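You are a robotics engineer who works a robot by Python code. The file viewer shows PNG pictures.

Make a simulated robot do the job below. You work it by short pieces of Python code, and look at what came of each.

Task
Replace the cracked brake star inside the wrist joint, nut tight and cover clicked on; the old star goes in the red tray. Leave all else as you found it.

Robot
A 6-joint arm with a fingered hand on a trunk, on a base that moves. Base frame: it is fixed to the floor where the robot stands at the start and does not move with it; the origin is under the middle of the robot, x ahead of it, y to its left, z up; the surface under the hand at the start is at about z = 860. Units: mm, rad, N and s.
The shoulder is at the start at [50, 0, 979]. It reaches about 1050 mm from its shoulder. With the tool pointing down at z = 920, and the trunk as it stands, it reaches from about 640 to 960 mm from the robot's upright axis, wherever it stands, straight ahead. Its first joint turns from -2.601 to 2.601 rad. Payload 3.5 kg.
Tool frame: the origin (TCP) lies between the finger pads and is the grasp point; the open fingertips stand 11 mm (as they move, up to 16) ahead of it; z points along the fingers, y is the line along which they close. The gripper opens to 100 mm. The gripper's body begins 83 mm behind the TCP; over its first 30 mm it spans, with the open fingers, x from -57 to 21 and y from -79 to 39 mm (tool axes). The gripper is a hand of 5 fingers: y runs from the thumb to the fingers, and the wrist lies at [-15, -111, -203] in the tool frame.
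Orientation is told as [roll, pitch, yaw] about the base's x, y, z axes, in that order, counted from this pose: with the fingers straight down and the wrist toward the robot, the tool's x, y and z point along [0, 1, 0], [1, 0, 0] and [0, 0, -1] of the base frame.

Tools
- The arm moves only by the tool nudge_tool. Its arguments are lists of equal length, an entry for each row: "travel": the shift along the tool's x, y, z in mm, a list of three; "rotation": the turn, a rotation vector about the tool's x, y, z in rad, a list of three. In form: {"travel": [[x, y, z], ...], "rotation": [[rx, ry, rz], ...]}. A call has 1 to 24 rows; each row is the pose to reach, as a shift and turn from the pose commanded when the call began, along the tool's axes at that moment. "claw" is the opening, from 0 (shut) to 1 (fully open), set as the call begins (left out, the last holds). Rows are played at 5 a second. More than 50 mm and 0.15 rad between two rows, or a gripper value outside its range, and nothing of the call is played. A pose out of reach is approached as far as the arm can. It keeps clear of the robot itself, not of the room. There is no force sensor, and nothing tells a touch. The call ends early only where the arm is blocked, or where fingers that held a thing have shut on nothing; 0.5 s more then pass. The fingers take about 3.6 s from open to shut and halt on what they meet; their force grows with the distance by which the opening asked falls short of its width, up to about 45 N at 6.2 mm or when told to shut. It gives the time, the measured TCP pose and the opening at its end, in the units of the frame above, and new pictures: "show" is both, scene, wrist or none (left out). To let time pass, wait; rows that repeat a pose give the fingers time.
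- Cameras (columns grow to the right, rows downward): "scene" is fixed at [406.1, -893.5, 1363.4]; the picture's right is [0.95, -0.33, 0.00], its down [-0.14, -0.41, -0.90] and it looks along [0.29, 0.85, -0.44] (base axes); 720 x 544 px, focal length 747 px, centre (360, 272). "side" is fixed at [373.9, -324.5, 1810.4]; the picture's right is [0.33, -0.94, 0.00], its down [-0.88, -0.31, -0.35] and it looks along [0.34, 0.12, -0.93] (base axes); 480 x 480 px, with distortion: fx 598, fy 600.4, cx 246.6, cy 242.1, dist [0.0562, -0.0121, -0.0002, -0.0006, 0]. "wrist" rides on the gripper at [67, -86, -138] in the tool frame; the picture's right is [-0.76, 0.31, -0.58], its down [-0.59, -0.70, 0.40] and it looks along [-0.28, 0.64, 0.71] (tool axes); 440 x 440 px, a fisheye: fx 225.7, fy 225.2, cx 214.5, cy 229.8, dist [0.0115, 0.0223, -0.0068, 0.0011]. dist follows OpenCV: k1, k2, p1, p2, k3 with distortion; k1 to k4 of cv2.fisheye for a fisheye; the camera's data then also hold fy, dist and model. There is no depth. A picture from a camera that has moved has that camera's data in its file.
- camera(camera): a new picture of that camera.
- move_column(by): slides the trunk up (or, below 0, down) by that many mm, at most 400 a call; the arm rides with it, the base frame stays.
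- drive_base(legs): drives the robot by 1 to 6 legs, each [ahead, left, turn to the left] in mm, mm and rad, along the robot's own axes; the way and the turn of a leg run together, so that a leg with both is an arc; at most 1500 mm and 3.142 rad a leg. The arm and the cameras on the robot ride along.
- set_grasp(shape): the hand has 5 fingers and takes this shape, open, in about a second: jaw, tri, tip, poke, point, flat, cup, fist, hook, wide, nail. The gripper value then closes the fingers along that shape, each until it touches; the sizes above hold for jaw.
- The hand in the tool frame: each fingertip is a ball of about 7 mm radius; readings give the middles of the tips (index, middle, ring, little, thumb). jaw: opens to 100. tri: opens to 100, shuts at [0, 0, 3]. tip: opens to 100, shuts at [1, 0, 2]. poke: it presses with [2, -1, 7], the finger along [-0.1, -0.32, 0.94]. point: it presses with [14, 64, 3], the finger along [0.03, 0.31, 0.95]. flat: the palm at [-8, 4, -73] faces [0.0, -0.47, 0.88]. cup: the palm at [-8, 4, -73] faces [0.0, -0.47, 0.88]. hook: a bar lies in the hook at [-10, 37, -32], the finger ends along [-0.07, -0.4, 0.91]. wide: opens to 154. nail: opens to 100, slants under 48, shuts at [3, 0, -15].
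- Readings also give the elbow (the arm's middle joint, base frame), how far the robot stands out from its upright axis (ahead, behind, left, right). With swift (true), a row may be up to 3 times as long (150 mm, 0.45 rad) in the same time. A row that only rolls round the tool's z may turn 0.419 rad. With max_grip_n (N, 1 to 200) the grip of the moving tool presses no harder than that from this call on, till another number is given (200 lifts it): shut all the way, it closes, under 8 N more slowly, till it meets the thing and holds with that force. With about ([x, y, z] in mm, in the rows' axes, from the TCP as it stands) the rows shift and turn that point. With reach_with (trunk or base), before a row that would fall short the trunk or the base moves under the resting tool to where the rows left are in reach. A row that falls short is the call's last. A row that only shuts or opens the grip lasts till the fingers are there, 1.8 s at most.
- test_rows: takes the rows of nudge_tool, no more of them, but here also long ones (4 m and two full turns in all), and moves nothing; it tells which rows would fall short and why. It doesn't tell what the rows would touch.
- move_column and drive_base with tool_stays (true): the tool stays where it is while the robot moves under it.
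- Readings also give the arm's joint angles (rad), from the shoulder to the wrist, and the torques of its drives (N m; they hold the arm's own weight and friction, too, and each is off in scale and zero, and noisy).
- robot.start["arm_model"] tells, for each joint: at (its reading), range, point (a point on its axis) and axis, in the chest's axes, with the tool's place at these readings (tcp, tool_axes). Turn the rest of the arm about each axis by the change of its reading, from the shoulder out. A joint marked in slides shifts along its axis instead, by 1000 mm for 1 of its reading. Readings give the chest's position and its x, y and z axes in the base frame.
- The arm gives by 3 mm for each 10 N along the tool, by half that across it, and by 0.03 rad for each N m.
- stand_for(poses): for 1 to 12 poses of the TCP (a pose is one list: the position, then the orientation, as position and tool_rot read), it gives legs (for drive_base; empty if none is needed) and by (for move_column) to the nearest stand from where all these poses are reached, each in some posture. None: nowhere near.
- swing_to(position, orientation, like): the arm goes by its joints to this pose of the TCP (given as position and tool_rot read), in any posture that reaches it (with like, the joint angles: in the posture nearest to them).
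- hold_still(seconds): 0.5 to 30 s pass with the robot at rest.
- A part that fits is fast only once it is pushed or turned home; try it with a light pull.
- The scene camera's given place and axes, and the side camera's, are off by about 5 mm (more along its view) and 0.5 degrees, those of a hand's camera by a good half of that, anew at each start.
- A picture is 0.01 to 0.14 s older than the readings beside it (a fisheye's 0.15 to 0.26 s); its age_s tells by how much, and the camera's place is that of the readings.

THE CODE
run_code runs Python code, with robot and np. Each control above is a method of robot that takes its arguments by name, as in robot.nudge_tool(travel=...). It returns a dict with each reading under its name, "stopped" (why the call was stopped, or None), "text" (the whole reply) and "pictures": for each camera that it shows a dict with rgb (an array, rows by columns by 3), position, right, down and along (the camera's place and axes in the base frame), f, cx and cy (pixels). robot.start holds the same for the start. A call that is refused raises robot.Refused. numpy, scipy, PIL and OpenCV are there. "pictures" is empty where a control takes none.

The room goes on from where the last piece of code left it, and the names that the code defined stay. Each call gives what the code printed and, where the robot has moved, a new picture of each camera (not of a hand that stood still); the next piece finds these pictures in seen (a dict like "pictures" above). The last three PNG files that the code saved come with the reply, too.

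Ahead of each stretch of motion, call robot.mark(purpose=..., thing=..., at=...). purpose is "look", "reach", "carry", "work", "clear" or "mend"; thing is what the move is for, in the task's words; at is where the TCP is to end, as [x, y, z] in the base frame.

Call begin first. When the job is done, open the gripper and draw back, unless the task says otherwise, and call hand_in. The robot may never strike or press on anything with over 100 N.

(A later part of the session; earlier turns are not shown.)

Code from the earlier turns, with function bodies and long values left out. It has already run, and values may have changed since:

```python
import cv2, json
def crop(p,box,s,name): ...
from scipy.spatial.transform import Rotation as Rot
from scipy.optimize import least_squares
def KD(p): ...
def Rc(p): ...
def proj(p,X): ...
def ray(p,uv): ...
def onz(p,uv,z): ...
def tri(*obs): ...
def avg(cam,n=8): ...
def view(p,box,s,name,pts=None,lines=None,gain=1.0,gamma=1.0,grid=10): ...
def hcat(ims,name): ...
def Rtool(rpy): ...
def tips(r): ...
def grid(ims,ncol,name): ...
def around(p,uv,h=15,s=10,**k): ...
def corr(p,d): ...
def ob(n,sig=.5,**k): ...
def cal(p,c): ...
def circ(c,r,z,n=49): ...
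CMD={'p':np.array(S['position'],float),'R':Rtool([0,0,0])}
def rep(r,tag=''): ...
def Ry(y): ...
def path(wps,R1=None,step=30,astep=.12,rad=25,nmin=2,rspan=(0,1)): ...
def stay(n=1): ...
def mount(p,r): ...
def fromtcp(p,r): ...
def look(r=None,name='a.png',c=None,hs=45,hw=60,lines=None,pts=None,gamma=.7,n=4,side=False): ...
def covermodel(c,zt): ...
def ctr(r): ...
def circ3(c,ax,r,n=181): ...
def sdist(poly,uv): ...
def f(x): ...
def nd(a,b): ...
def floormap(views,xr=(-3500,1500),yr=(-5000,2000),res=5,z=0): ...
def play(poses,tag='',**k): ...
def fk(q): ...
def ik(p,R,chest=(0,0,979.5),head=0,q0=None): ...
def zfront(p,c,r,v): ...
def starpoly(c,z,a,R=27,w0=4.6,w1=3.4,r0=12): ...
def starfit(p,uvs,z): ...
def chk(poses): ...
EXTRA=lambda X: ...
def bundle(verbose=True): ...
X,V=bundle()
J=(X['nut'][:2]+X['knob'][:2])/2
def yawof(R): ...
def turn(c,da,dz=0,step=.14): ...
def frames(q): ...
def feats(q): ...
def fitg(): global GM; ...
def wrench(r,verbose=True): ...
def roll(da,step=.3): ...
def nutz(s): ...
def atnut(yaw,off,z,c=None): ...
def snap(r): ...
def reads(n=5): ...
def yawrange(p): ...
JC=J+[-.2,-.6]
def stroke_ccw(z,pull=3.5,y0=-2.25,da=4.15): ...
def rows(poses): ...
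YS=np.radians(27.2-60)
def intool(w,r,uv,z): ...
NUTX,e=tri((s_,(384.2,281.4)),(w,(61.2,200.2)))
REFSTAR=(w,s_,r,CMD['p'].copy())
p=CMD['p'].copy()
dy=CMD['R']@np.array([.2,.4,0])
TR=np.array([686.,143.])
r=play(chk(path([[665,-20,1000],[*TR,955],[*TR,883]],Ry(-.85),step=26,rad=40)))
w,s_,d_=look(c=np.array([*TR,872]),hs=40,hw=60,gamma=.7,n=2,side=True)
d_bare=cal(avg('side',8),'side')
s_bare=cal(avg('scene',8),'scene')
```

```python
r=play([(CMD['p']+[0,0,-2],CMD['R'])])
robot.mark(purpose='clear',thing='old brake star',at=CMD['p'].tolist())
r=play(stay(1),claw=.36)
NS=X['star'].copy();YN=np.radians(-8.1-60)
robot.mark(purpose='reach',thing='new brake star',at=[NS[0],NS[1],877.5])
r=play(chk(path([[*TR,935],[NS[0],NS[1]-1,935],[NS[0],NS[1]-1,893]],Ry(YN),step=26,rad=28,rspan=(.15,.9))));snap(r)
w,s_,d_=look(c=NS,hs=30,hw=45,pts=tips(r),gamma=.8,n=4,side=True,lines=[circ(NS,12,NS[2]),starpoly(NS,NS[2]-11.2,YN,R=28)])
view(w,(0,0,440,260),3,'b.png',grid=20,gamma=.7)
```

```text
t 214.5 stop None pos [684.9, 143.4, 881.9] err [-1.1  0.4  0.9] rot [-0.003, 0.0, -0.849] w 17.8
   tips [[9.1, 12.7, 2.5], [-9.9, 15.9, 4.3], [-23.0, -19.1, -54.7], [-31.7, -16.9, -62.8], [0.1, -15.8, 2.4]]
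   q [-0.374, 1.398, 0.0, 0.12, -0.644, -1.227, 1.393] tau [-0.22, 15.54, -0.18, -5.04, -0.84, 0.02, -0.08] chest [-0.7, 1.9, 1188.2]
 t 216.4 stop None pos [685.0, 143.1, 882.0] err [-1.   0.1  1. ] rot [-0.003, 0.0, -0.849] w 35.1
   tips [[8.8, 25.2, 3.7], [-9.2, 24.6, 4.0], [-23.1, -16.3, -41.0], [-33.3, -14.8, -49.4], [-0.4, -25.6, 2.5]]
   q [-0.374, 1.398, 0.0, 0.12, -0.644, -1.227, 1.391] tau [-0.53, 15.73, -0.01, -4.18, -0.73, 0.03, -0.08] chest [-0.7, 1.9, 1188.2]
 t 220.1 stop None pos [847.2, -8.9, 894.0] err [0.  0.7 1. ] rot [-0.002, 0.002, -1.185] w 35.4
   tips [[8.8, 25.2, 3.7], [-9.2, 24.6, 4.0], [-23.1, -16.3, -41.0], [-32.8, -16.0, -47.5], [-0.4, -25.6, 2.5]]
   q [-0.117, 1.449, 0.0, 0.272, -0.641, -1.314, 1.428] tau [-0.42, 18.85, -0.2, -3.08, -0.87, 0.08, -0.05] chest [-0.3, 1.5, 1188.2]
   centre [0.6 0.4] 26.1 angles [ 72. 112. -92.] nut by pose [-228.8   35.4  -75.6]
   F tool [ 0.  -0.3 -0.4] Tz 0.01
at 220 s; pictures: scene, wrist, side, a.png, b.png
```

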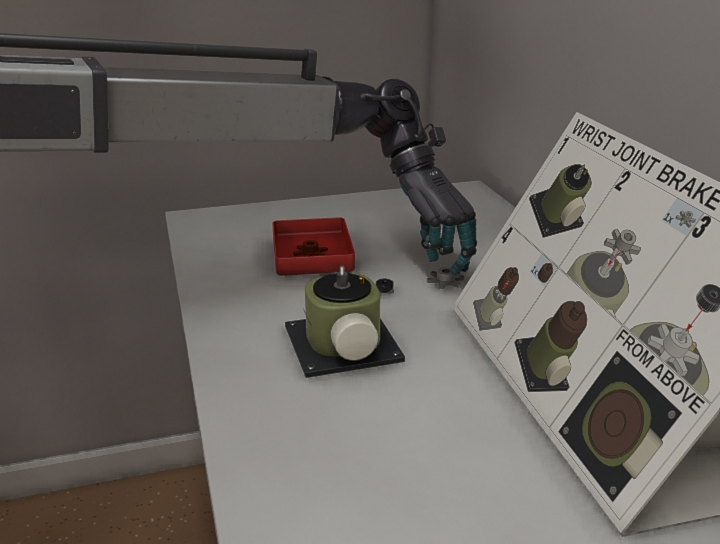

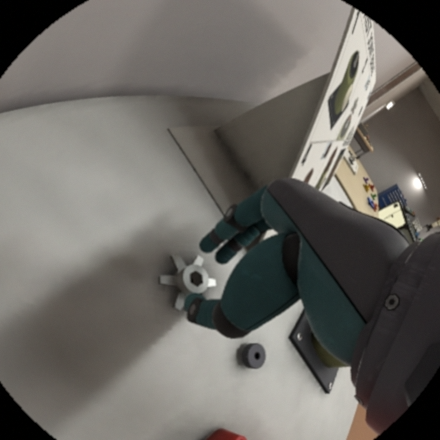

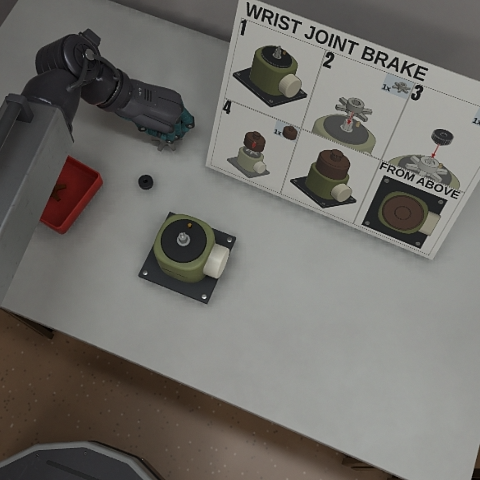

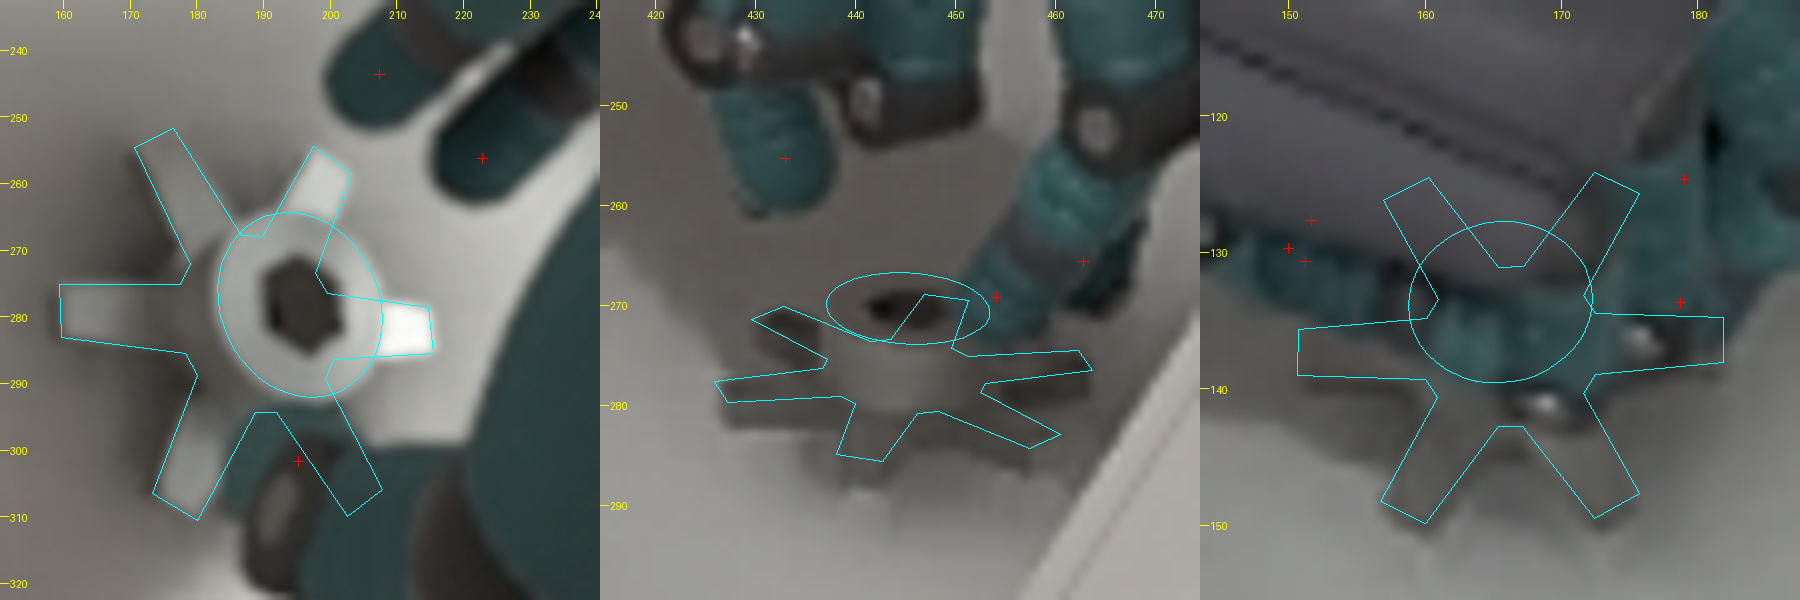

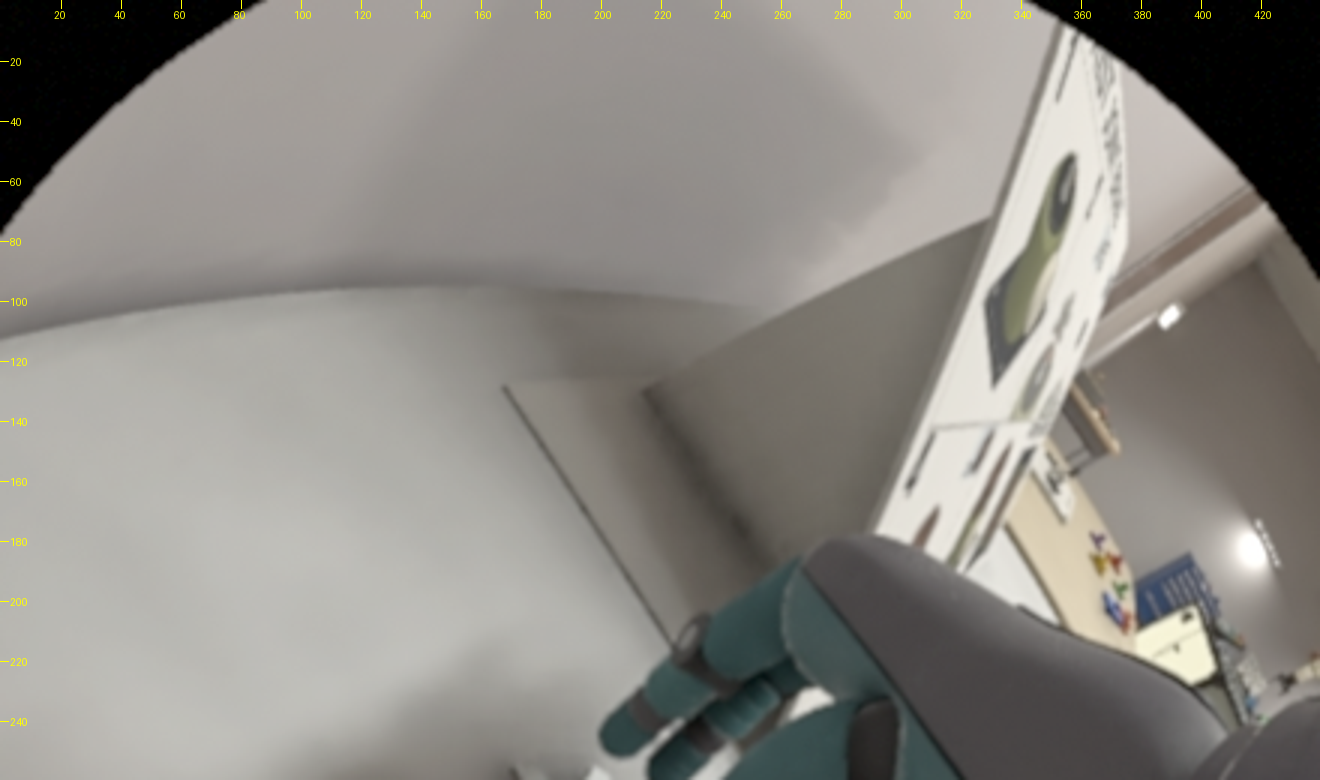

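```python
print(intool(w,r,(195.8,278.1),NS[2]))
p=CMD['p']+CMD['R']@np.array([-.8,0,0]);p[2]=876.4
r=play(path([p],step=8))
r=play(stay(1),claw=.14,max_grip_n=8);snap(r)
w,s_=look(c=NS,hs=30,hw=50,gamma=.8,n=2,name='b.png')
assert 15<r['grip_width']<24
robot.mark(purpose='carry',thing='new brake star onto the shaft',at=[*J,961])
JS=REFSTAR[3][:2]+[-.2,-.3]
r=play(chk(path([p+[0,0,50],[770,-55,1002],[*JS,1002],[*JS,994]],Ry(YS),step=22,rad=30,rspan=(.15,.9))));snap(r)
w,s_=look(c=np.array([*J,975]),hs=36,hw=45,gamma=.7,n=4)
```

```text
[ 0.206 -0.359 17.974]
 t 221.2 stop None pos [846.3, -7.8, 876.6] err [-0.1  2.1  0.2] rot [-0.002, 0.002, -1.185] w 35.4
   tips [[8.8, 25.2, 3.7], [-9.2, 24.6, 4.0], [-23.1, -16.3, -41.0], [-32.8, -16.0, -47.5], [-0.4, -25.6, 2.5]]
   q [-0.119, 1.428, 0.0, 0.274, -0.646, -1.299, 1.442] tau [-0.1, 18.43, -0.32, -3.86, -0.83, 0.12, -0.18] chest [-0.3, 1.6, 1188.2]
 t 222.7 stop None pos [845.6, -8.7, 877.5] err [-0.8  1.2  1.1] rot [-0.002, 0.002, -1.185] w 19.4
   tips [[9.2, 15.6, 3.5], [-7.9, 15.0, 4.7], [-22.4, -18.2, -46.7], [-32.1, -17.6, -55.2], [-0.1, -18.3, 2.2]]
   q [-0.117, 1.428, 0.0, 0.274, -0.644, -1.297, 1.44] tau [-1.03, 18.54, -0.05, -3.94, -0.75, 0.05, -0.04] chest [-0.3, 1.5, 1188.2]
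   centre [ 1.2 -0.4] 17.9 angles [ 63. 121. -94.] nut by pose [-227.4   36.1  -92.1]
   F tool [ 0.1  0.5 -0.6] Tz 0.02
 t 227.6 stop None pos [649.3, -127.3, 994.3] err [0.4 1.3 0.3] rot [-0.001, 0.0, -0.568] w 16.6
   tips [[8.1, 14.0, 4.0], [-9.4, 13.6, 3.1], [-23.7, -19.0, -54.2], [-31.6, -17.3, -62.8], [-0.8, -18.9, 3.3]]
   q [0.161, 1.588, 0.0, 0.024, -0.288, -1.004, 0.49] tau [-0.66, 13.66, -0.19, -0.06, -0.43, 0.63, -0.08] chest [-1.1, 0.9, 1186.9]
   centre [-0.3 -1.4] 17.5 angles [ 61. 121. -92.] nut by pose [-0.7 -0.2 24.3]
   F tool [0.1 0.6 1.1] Tz 0.03
at 228 s; pictures: scene, wrist, side, b.png, a.png
```

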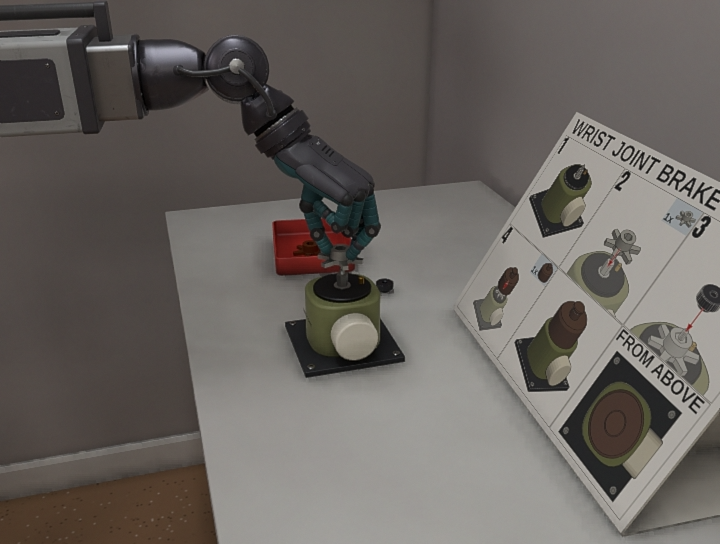

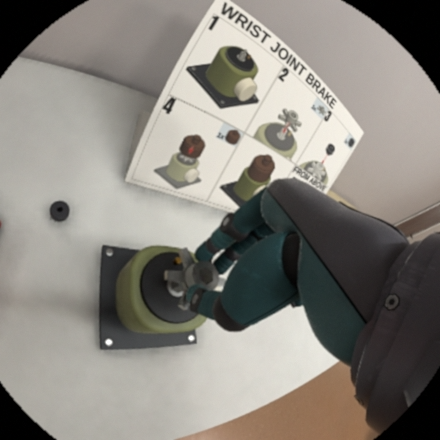

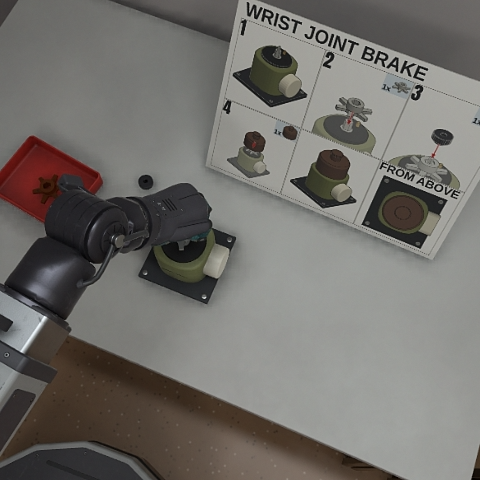

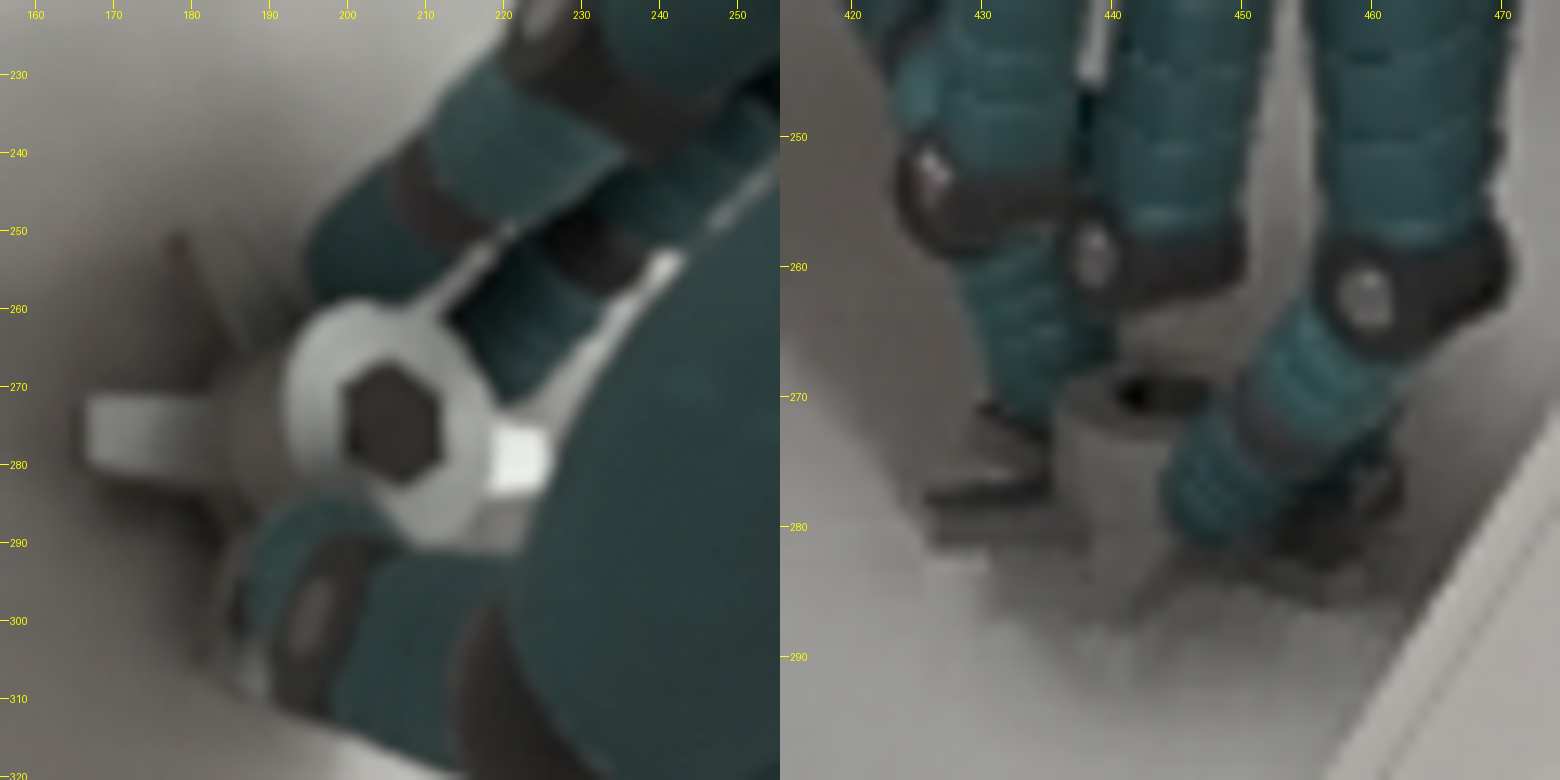

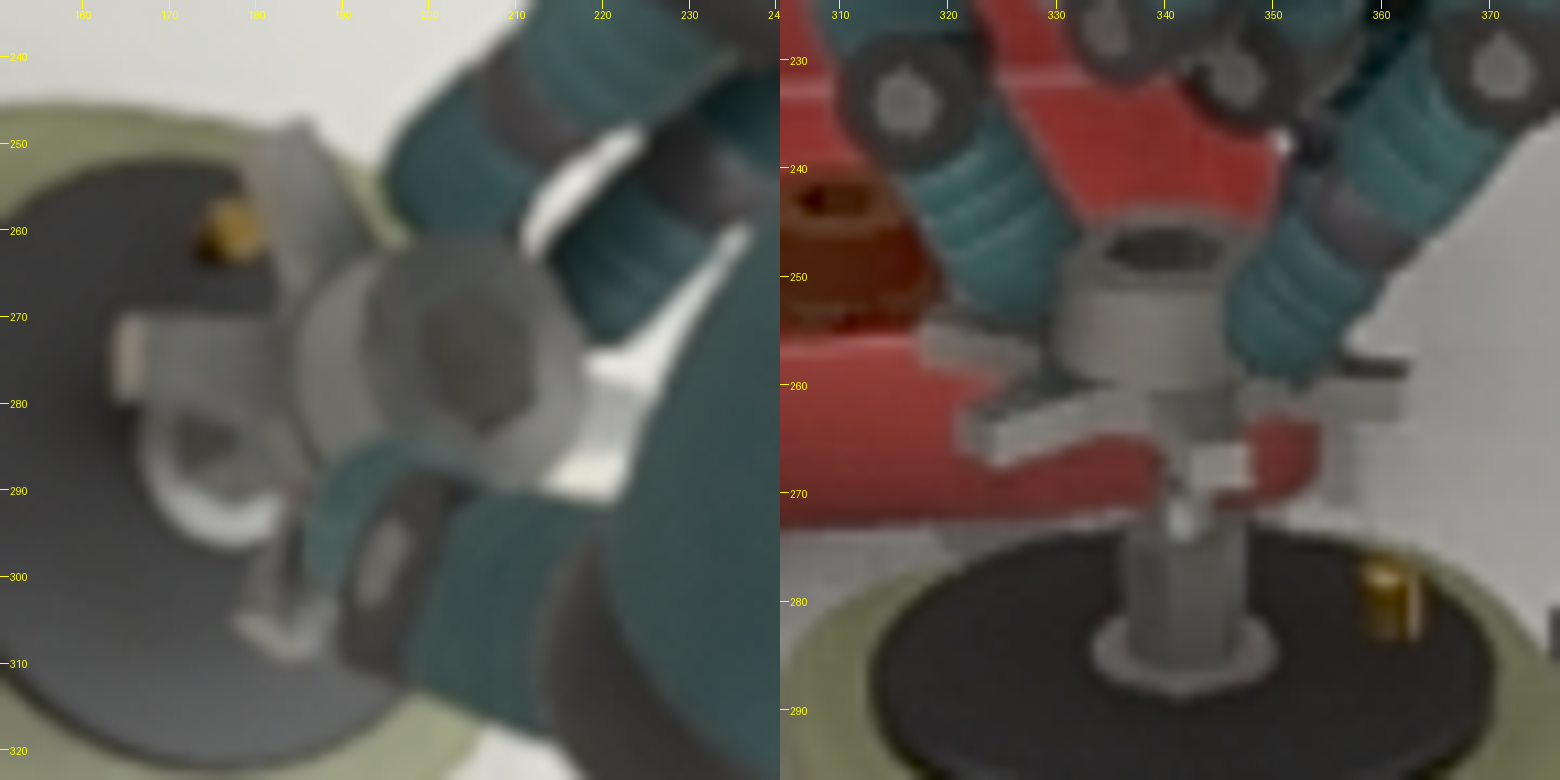

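```python
def blob(p,uv,rad=5):
    g=p['flt'].mean(2);u,v=uv
    for it in range(3):
        iu,iv=int(round(u)),int(round(v));a=g[iv-rad:iv+rad+1,iu-rad:iu+rad+1];yy,xx=np.mgrid[iv-rad:iv+rad+1,iu-rad:iu+rad+1]
        d=np.hypot(xx-u,yy-v);bg=np.percentile(a[(d>3.8)&(d<5)],40);fg=np.median(a[d<2])
        wt=np.clip((a-bg)/(fg-bg)*1.6-.3,0,1)*(d<4.4);u,v=(wt*xx).sum()/wt.sum(),(wt*yy).sum()/wt.sum()
    return np.array([u,v]),fg-bg
from scipy.ndimage import map_coordinates
def discedge(p,c=None,rr=35,z=939):
    C=proj(p,circ(J,rr,z,73))[:-1];cen=C.mean(0);a=p['flt'];ch=a[...,1];out=[]
    for uv in C:
        n=(uv-cen)/np.linalg.norm(uv-cen);t=np.arange(-5,5.01,.25);L=uv+np.outer(t,n)
        col=np.array([map_coordinates(a[...,k],[L[:,1],L[:,0]],order=1) for k in range(3)]).T
        o=col[-4:].mean(0);i=col[:4].mean(0)
        if o[1]>o[2]*1.25 and abs(o[0]-o[1])<.18*o[1] and np.ptp(i)<6 and o[1]>i[1]+15:
            g=np.gradient(col[:,1]);k=g.argmax();sl=slice(max(k-5,0),k+6);ww=np.clip(g[sl],0,None)**2;out.append(uv+n*(ww*t[sl]).sum()/ww.sum())
    return np.array(out)
def refine(w,verbose=True):
    obs=[]
    for n in ('s1','s2','s3','s4'):
        uv=proj(w,X[n])[0]
        if not(8<uv[0]<430 and 8<uv[1]<430):continue
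        b,c=blob(w,uv)
        if c>35 and np.linalg.norm(b-uv)<3:obs.append((n,b))
    E=discedge(w)
    def f(x):
        q=corr(w,x[:6]);H=cv2.convexHull(proj(q,np.r_[circ(J,x[6],938.6,121),circ(J,x[6],941,121)]).astype(np.float32),returnPoints=False).ravel()
        poly=proj(q,np.r_[circ(J,x[6],938.6,121),circ(J,x[6],941,121)])[H]
        return np.r_[x[:6]/[1,1,1,.003,.003,.003],(x[6]-34.5)/.5,np.ravel([(proj(q,X[n])[0]-b)/.3 for n,b in obs]),pdist(poly,E)/.7]
    s=least_squares(f,np.r_[np.zeros(6),34.5],x_scale=[1,1,1,.003,.003,.003,1],loss='soft_l1')
    q=corr(w,s.x[:6])
    if verbose:print('refine',[n for n,b in obs],len(E),s.x,'shift',q['position']-w['position'],'cost',round(s.cost,1))
    return q
def pdist(poly,E):
    if len(E)==0:return np.zeros(0)
    A=poly;B=np.roll(poly,-1,0);d=B-A;L=np.linalg.norm(d,axis=1);ok=L>1e-6;A,d,L=A[ok],d[ok],L[ok];n=np.c_[d[:,1],-d[:,0]]/L[:,None]
    n*=np.sign(((A-poly.mean(0))*n).sum(1))[:,None]
    return ((np.array(E)[:,None]-A[None])*n[None]).sum(2).max(1)
wq=refine(w)
def armpt(k,z,R=28):return np.array([R*np.cos(k*np.pi/3),R*np.sin(k*np.pi/3),z])
def fitstar(obs,x0):
    def T(x,P_):return x[:3]+Rot.from_euler('zyx',[x[5],x[4],x[3]]).apply(P_)
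    pts=[]
    for p,kind,uv in obs:
        if kind=='hole':pts.append(np.zeros(3))
        else:
            z={'top':-11.3,'mid':-14.4,'bot':-17.5}[kind];cand=[armpt(k,z) for k in range(6)]
            pts.append(min(cand,key=lambda c:np.linalg.norm(proj(p,T(x0,c))[0]-uv)))
    f=lambda x:np.ravel([proj(p,T(x,P_))[0]-uv for (p,k,uv),P_ in zip(obs,pts)])
    s=least_squares(f,x0,x_scale=[1,1,1,.03,.03,.03]);x=s.x
    print('top',x[:3],'bottom',T(x,[0,0,-17.5]),'tilt',x[3:5],'yaw deg',np.degrees(x[5]),'res',s.fun.round(1))
    return x,lambda P_:T(x,P_)
obs=[(wq,'hole',(205.6,275.1)),(wq,'top',(167.2,274.8)),(wq,'bot',(163.7,275.2)),(wq,'top',(183.9,248.1)),(wq,'mid',(181.5,307.2)),
     (s_,'hole',(339.8,247.5)),(s_,'mid',(345.1,267.6)),(s_,'mid',(322.6,264.9)),(s_,'mid',(318.4,255.2)),(s_,'mid',(361.3,260.7))]
xs,T_=fitstar(obs,np.r_[J,993.5,0,0,YS])
def starlines(T_):return [T_(starpoly([0,0],-11.3,0,R=28)),T_(circ([0,0],12,0)),T_(np.array([[7.4*np.cos(a),7.4*np.sin(a),0] for a in np.radians(np.arange(30,391,60))]))]
L=starlines(T_)+[circ(J,10,942.8),circ(J,34.5,941)]
hcat([around(p,proj(p,[*J,975])[0],h=h,s=780/2/h,gamma=.7,grid=10,lines=[proj(p,m) for m in L],pts=proj(p,[X['pin'],[*J,969.5],[*J,960.5]])) for p,h in ((wq,45),(s_,36))],'a.png')
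print('scene stud x',proj(s_,[*J,965]))
```

```text
refine ['s1', 's2', 's4'] 46 [ 1.672  0.602  0.307  0.     0.003  0.001 35.684] shift [-0.674 -1.594  0.509] cost 17.4
top [ 646.863 -127.782  994.026] bottom [ 647.073 -128.274  976.534] tilt [-0.028 -0.012] yaw deg -36.78436544407256 res [ 0.5 -0.1 -0.4 -0.8  0.1  0.6 -0.4 -0.4  0.2  0.2 -0.2 -0.3 -0.5  0.1 -0.6  0.1 -0.3  0.5  1.   0.1]
scene stud x [[341.348 268.884]]
at 228 s; pictures: a.png
```

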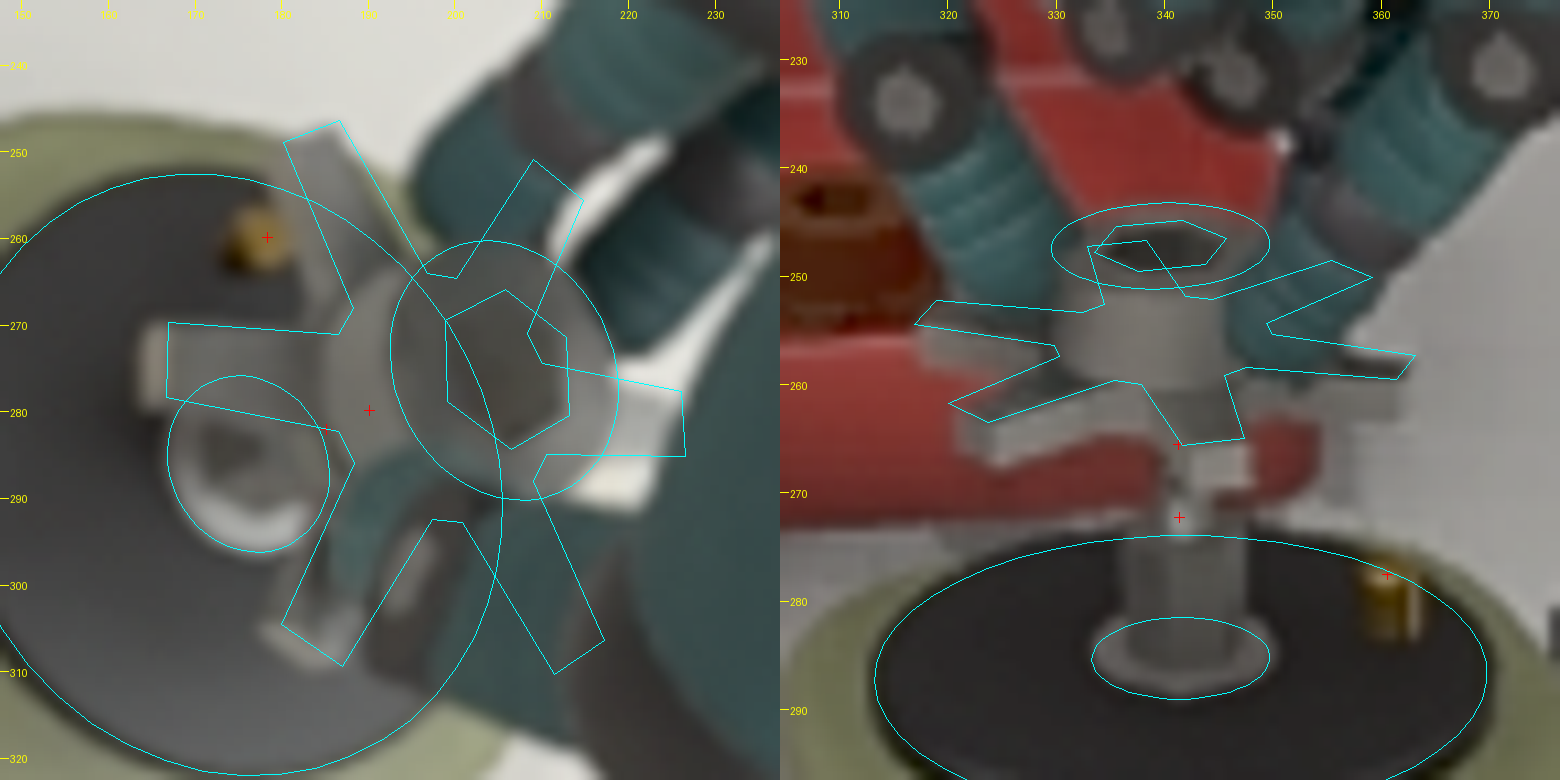

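```python
def moveabout(pt,to,rv):
    Q=Rot.from_rotvec(rv).as_matrix();return np.array(to)+Q@(CMD['p']-pt),Q@CMD['R']
JT=J+[.12,0]
p,R=moveabout(T_([0,0,-17.5]),[*JT,963],[.02,.01,np.radians(4.4)])
r=play([(p+[0,0,10],R),(p+[0,0,5],R),(p+[0,0,1.5],R),(p,R)]);snap(r)
w,s_=look(c=np.array([*J,968]),hs=36,hw=45,gamma=.7,n=4);wq=refine(w)
hcat([view(wq,(158,238,232,316),11,None,gamma=.7,grid=5),view(s_,(312,245,372,295),15,None,gamma=.7,grid=5)],'a.png')
```

```text
t 228.6 stop None pos [651.1, -127.7, 981.3] err [0.2 0.7 0.9] rot [0.012, 0.019, -0.49] w 16.7
   tips [[8.1, 14.0, 4.0], [-9.4, 13.6, 3.1], [-23.7, -19.0, -54.2], [-31.6, -17.3, -62.8], [-0.8, -18.9, 3.3]]
   q [0.185, 1.567, 0.0, 0.026, -0.204, -0.97, 0.374] tau [-0.61, 13.33, -0.29, -0.43, -0.35, 0.73, -0.07] chest [-1.1, 0.9, 1186.9]
   centre [-0.3 -1.4] 17.5 angles [ 61. 121. -92.] nut by pose [-1.4 -1.8 11.3]
   F tool [0.  0.2 0.6] Tz 0.08
refine ['s1', 's2', 's4'] 41 [ 1.104  0.3   -0.461  0.     0.     0.001 35.469] shift [-0.553 -0.716  0.839] cost 3.2
at 229 s; pictures: scene, wrist, side, a.png
```

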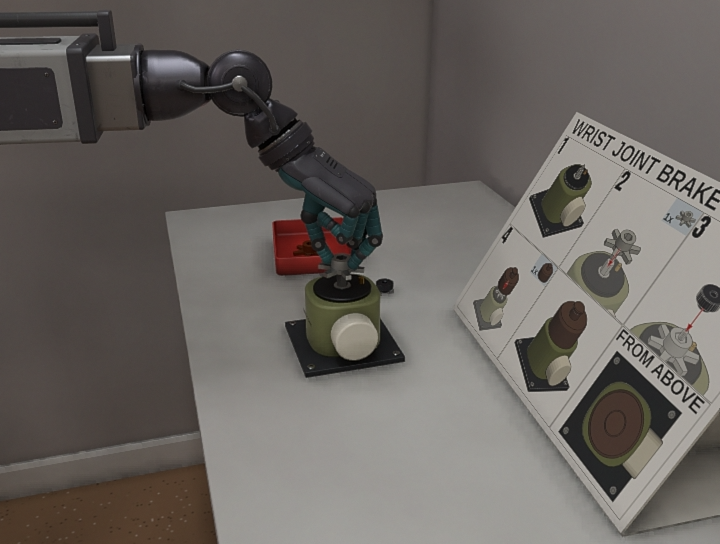

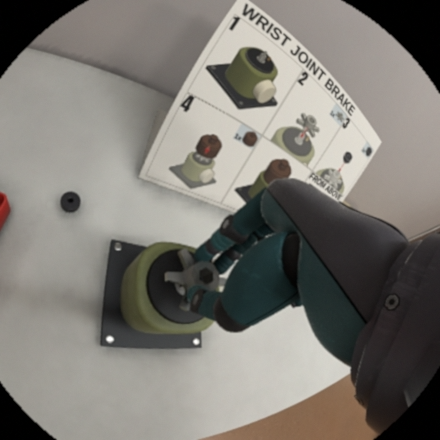

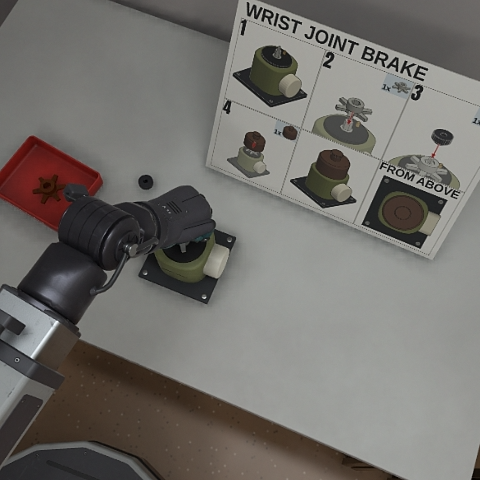

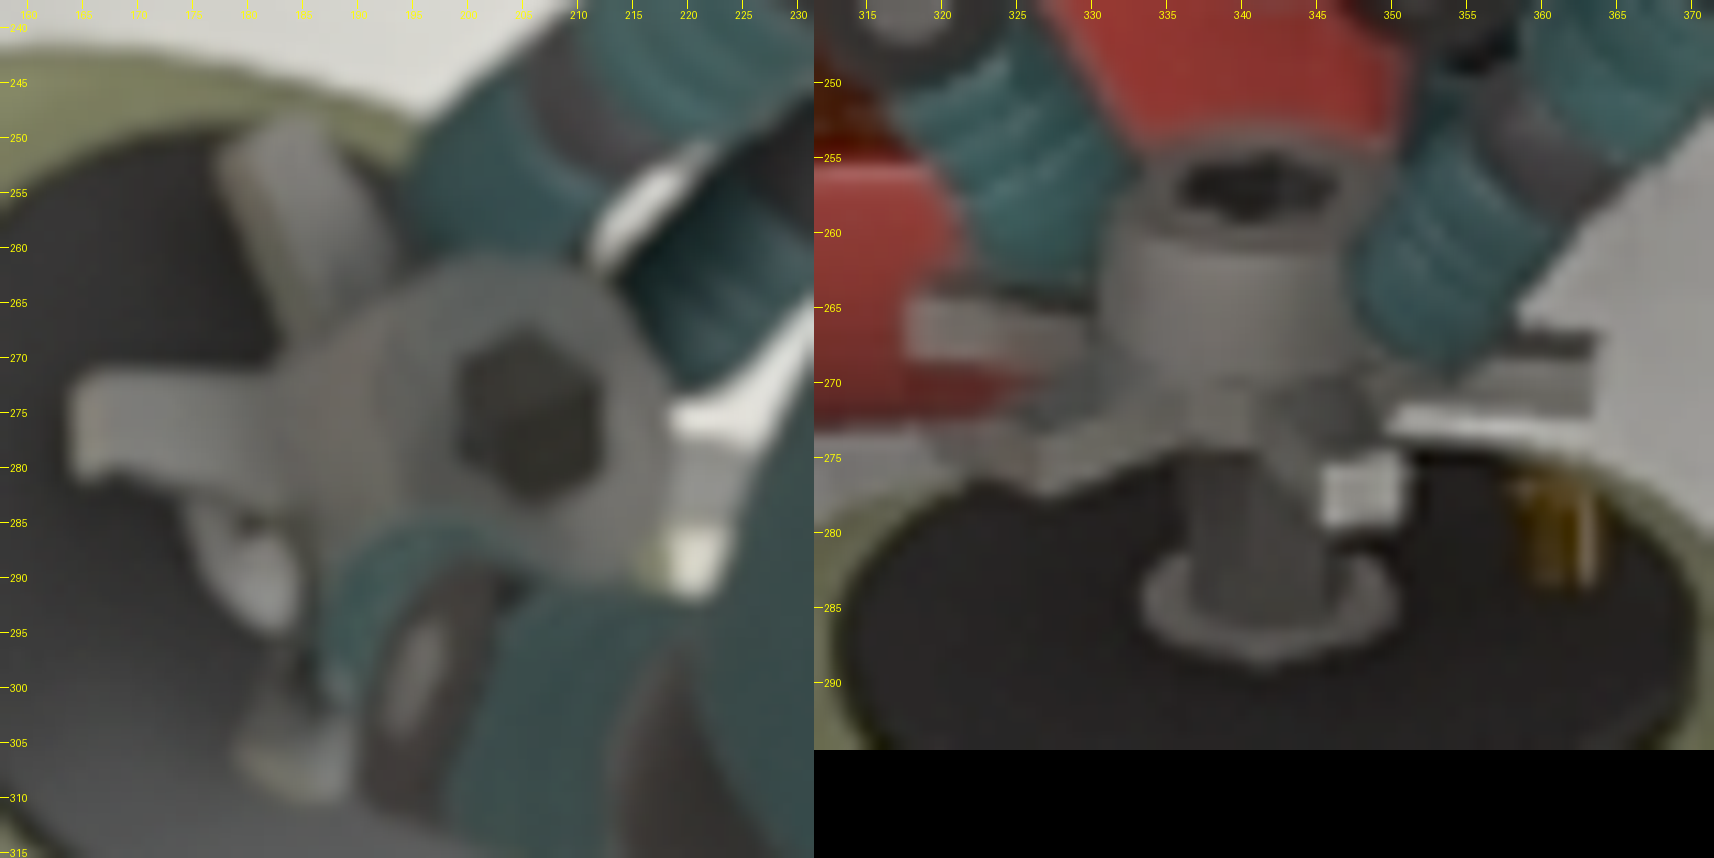

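```python
obs=[(wq,'hole',(205.8,275.3)),(wq,'top',(167.1,275.8)),(wq,'bot',(163.7,276.6)),(wq,'top',(183.5,248.7)),(wq,'mid',(182.2,307.6)),
     (s_,'hole',(341.0,257.1)),(s_,'mid',(348.0,277.2)),(s_,'mid',(325,275)),(s_,'mid',(318.3,266)),(s_,'mid',(363.3,269.7))]
xs,T_=fitstar(obs,np.r_[J,981,0,0,YS])
b=T_([0,0,-17.5]);assert np.linalg.norm(b[:2]-JT)<1.5
p,R=moveabout(b,[*(b[:2]+.8*(JT-b[:2])),b[2]],[-.5*xs[3],-.5*xs[4],.7*(YS-xs[5])])
r=play([(p+[0,0,-d],R) for d in (1,3,5,7.5)]);snap(r)
w,s_=look(c=np.array([*J,962]),hs=36,hw=45,gamma=.7,n=2)
```

```text
top [ 648.491 -127.268  980.74 ] bottom [ 648.489 -127.866  963.25 ] tilt [-0.034  0.   ] yaw deg -31.551013730629556 res [ 0.2  0.2 -0.3 -0.6  0.3  0.4 -0.3 -0.2  0.1  0.5 -0.1 -0.2 -0.2 -0.  -0.3  0.2  0.4  0.   0.5  0.1]
 t 229.9 stop None pos [652.2, -127.8, 973.7] err [1.  0.9 0.8] rot [0.027, 0.03, -0.505] w 16.8
   tips [[8.1, 14.0, 4.0], [-9.4, 13.6, 3.1], [-23.7, -19.0, -54.2], [-31.6, -17.3, -62.8], [-0.8, -18.9, 3.3]]
   q [0.188, 1.552, 0.0, 0.03, -0.195, -0.963, 0.391] tau [-0.43, 13.36, -0.6, -0.27, -0.17, 0.81, -0.06] chest [-1.2, 0.9, 1186.9]
   centre [-0.3 -1.4] 17.5 angles [ 61. 121. -92.] nut by pose [-1.8 -2.9  3.7]
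   F tool [-0.4 -0.3  0.2] Tz 0.04
at 230 s; pictures: scene, wrist, side, a.png
```

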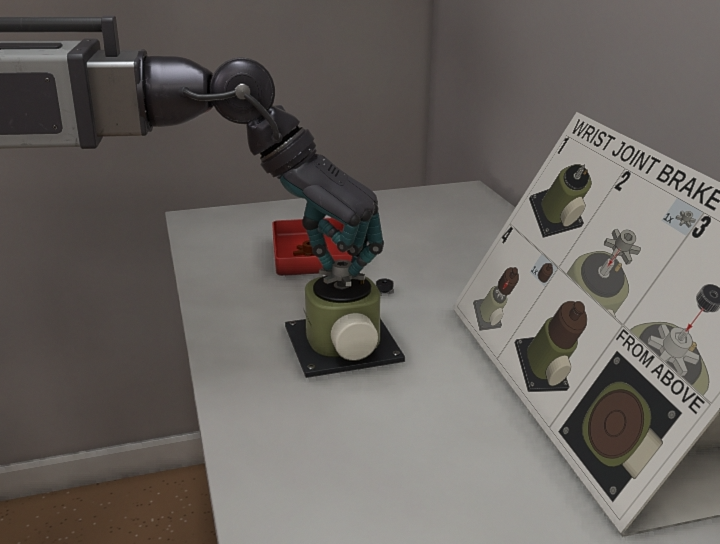

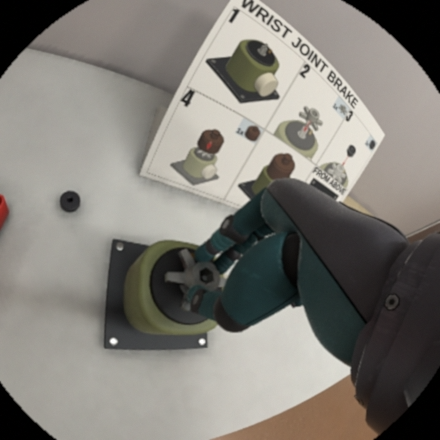

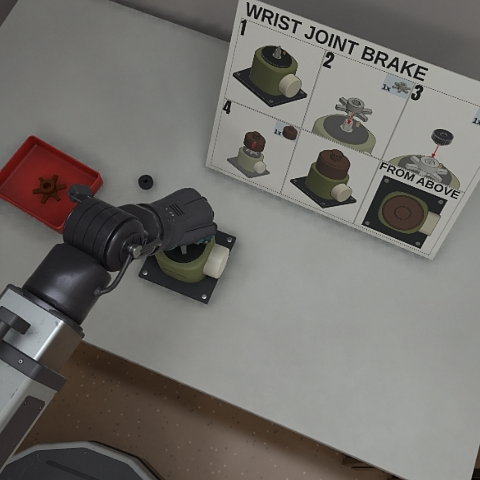

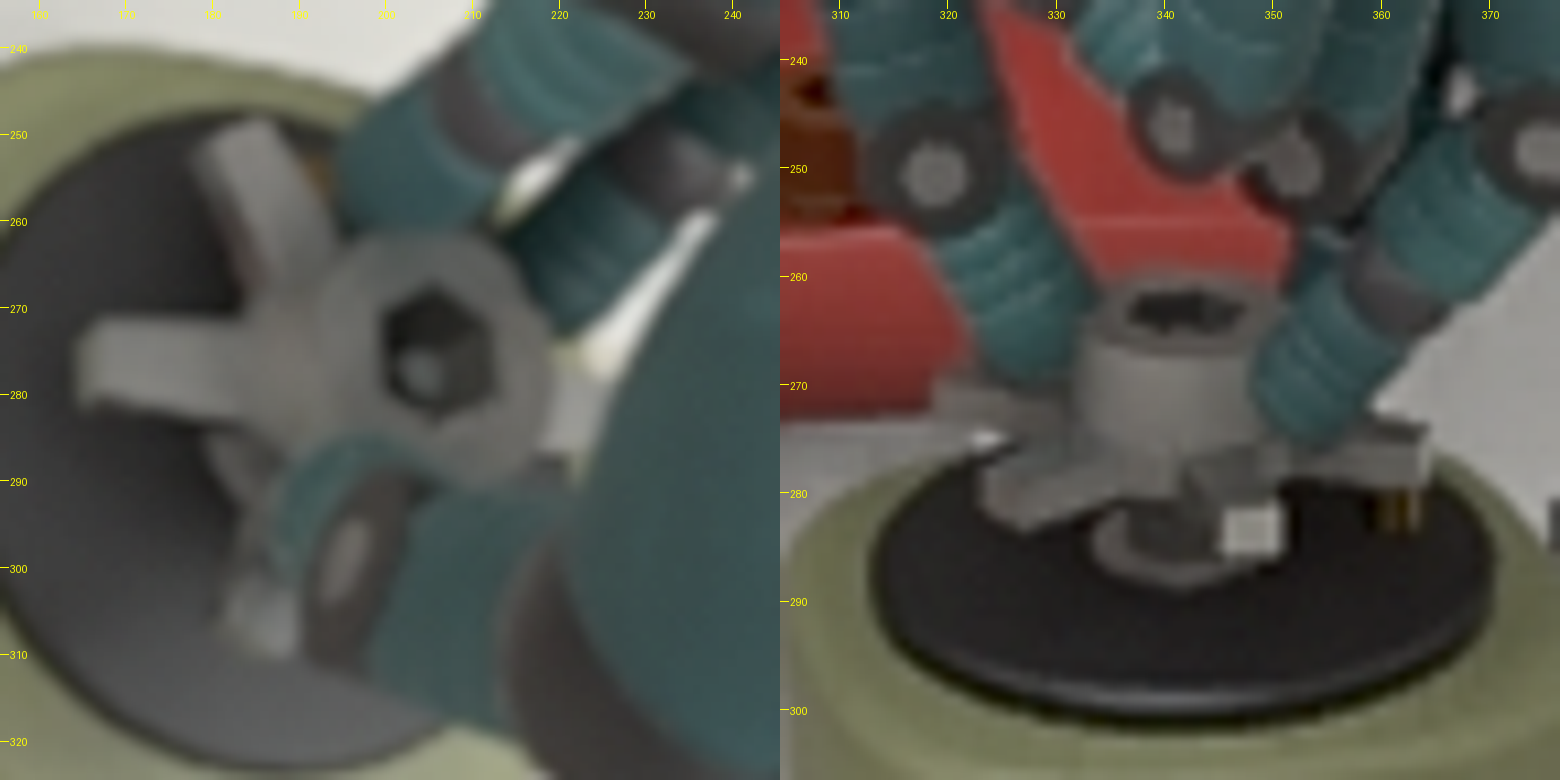

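```python
robot.mark(purpose='work',thing='new brake star (press home)',at=[*J,960])
p,R=moveabout(np.r_[JT,960],np.r_[JT-[.2,0],960],[-.005,-.012,0])
r=play([(p+[0,0,-d],R) for d in (3,6.5,10,12.5,14.5,16)]);snap(r)
w,s_=look(c=np.array([*J,958]),hs=36,hw=45,gamma=.7,n=3,lines=[circ(J,12,960.5),starpoly(J,949.3,YS,R=28)])
```

```text
t 231.2 stop None pos [650.9, -127.7, 960.9] err [0.  0.9 3.9] rot [0.033, 0.013, -0.506] w 17.5
   tips [[8.6, 13.1, 3.3], [-9.4, 13.6, 3.1], [-23.7, -19.0, -54.2], [-31.6, -17.3, -62.8], [0.2, -18.4, 3.0]]
   q [0.187, 1.522, 0.0, 0.026, -0.204, -0.918, 0.403] tau [0.9, 6.9, -0.38, -0.95, -0.43, -0.38, -0.18] chest [-1.6, 1.0, 1188.2]
   centre [-0.8 -1.3] 17.2 angles [ 57. 120. -87.] nut by pose [-0.9 -1.9 -9.1]
   F tool [ 2.  -0.6 -9.9] Tz 0.07
at 231 s; pictures: scene, wrist, side, a.png
```

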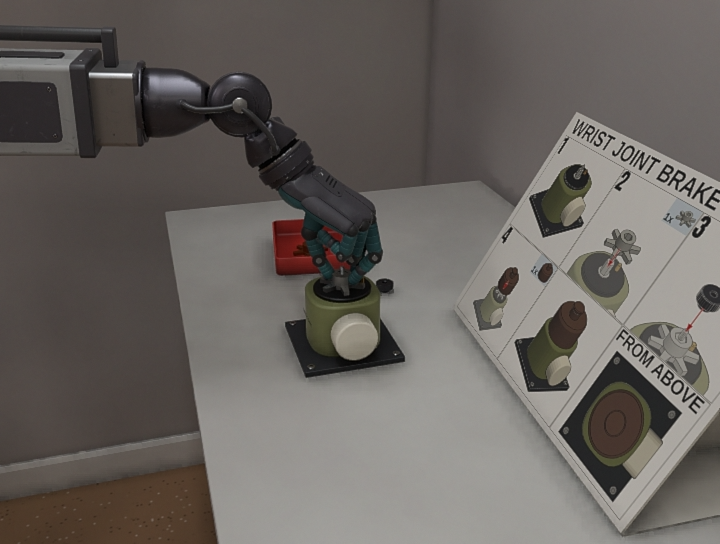

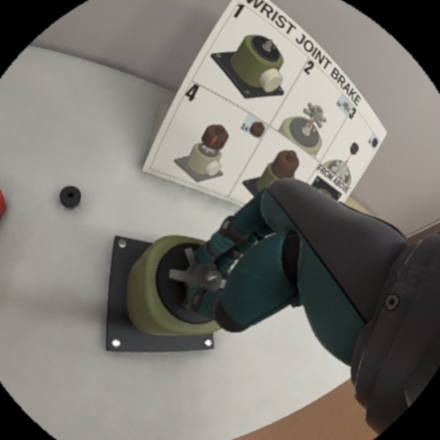

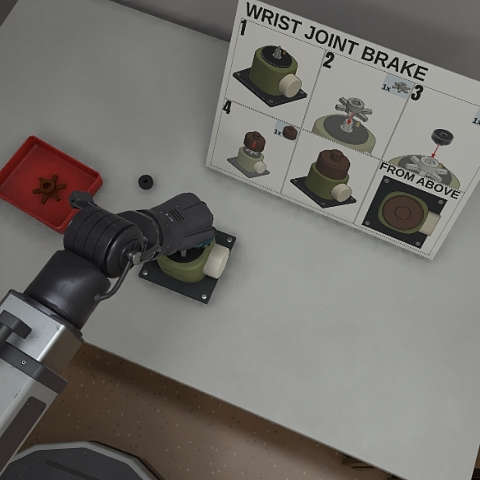

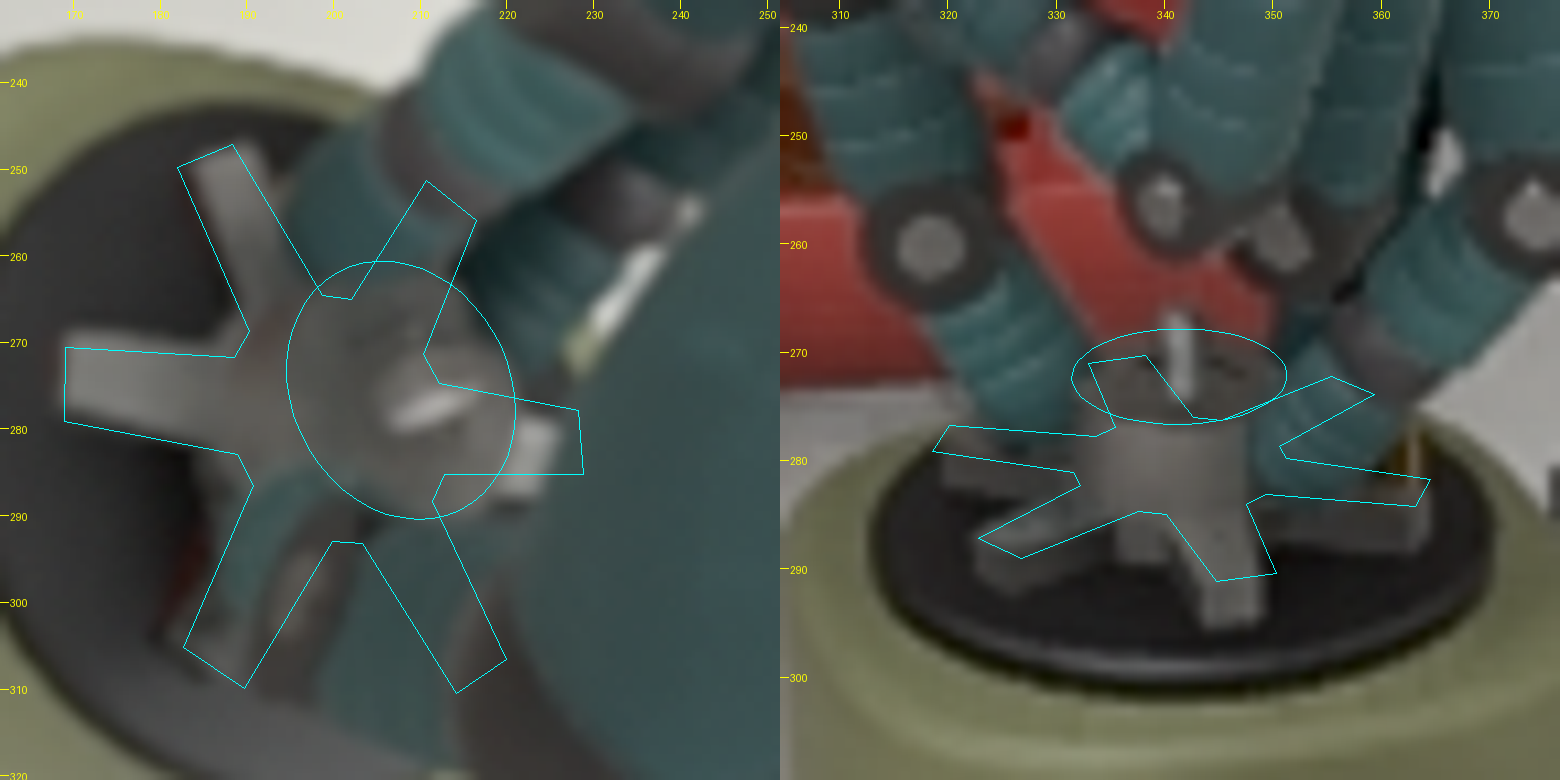

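```python
robot.mark(purpose='clear',thing='new brake star',at=[*J,995])
r=play([(CMD['p']+[0,0,4],CMD['R'])],claw=.36)
if r['grip_width']<28: r=play(stay(1),claw=.36)
robot.mark(purpose='reach',thing='nut',at=[NUTX[0],NUTX[1],873])
NP_=NUTX[:2]+[.5,-1.5]
r=play(chk(path([[650,-128,1000],[735,-28,1000],[*NP_,940],[*NP_,888]],Ry(0.6),step=26,rad=22,rspan=(.08,.9))));snap(r)
w,s_,d_=look(c=NUTX,hs=30,hw=45,pts=tips(r),gamma=.7,n=3,side=True,lines=[circ(NUTX,12,873.3)])
hcat([around(p,proj(p,[*J,955])[0],h=32,s=10,gamma=.6) for p in (s_,d_)],'b.png')
```

```text
t 231.9 stop None pos [650.7, -128.0, 961.4] err [-0.2  0.6  0.4] rot [0.03, 0.015, -0.506] w 19.5
   tips [[8.0, 13.7, 4.2], [-9.9, 17.0, 3.8], [-23.7, -19.0, -54.2], [-32.8, -18.0, -62.5], [0.6, -20.1, 2.5]]
   q [0.187, 1.525, 0.0, 0.026, -0.204, -0.922, 0.401] tau [-0.13, 13.56, -0.05, -1.46, -0.56, 0.35, -0.13] chest [-2.6, 0.6, 1188.5]
 t 232.9 stop None pos [650.5, -127.6, 960.6] err [-0.4  1.  -0.4] rot [0.03, 0.015, -0.506] w 39.0
   tips [[7.6, 25.3, 2.7], [-8.7, 24.4, 3.0], [-23.0, -17.3, -42.2], [-32.9, -16.8, -49.7], [0.1, -27.5, 2.2]]
   q [0.187, 1.525, 0.0, 0.026, -0.206, -0.922, 0.403] tau [-0.28, 13.45, 0.16, -1.2, -0.3, 0.67, -0.15] chest [-2.6, 0.4, 1188.6]
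 t 236.5 stop None pos [751.0, -9.7, 889.0] err [0.7 1.3 1. ] rot [0.0, 0.006, 0.6] w 38.7
   tips [[7.6, 25.3, 2.7], [-8.7, 24.4, 3.0], [-23.3, -16.0, -40.8], [-33.1, -15.9, -48.5], [0.1, -27.5, 2.2]]
   q [0.136, 1.417, 0.0, 0.152, 0.506, -0.977, -0.929] tau [-1.09, 15.95, 0.21, -3.82, 0.41, 0.47, -0.03] chest [-2.2, 0.5, 1188.6]
   centre [ 0.9 -0.7] 26.8 angles [ 75. 111. -92.] nut by pose [ -39.8 -151.6  -80.1]
   F tool [-0.4 -0.4 -0.7] Tz 0.16
at 237 s; pictures: scene, wrist, side, a.png, b.png
```

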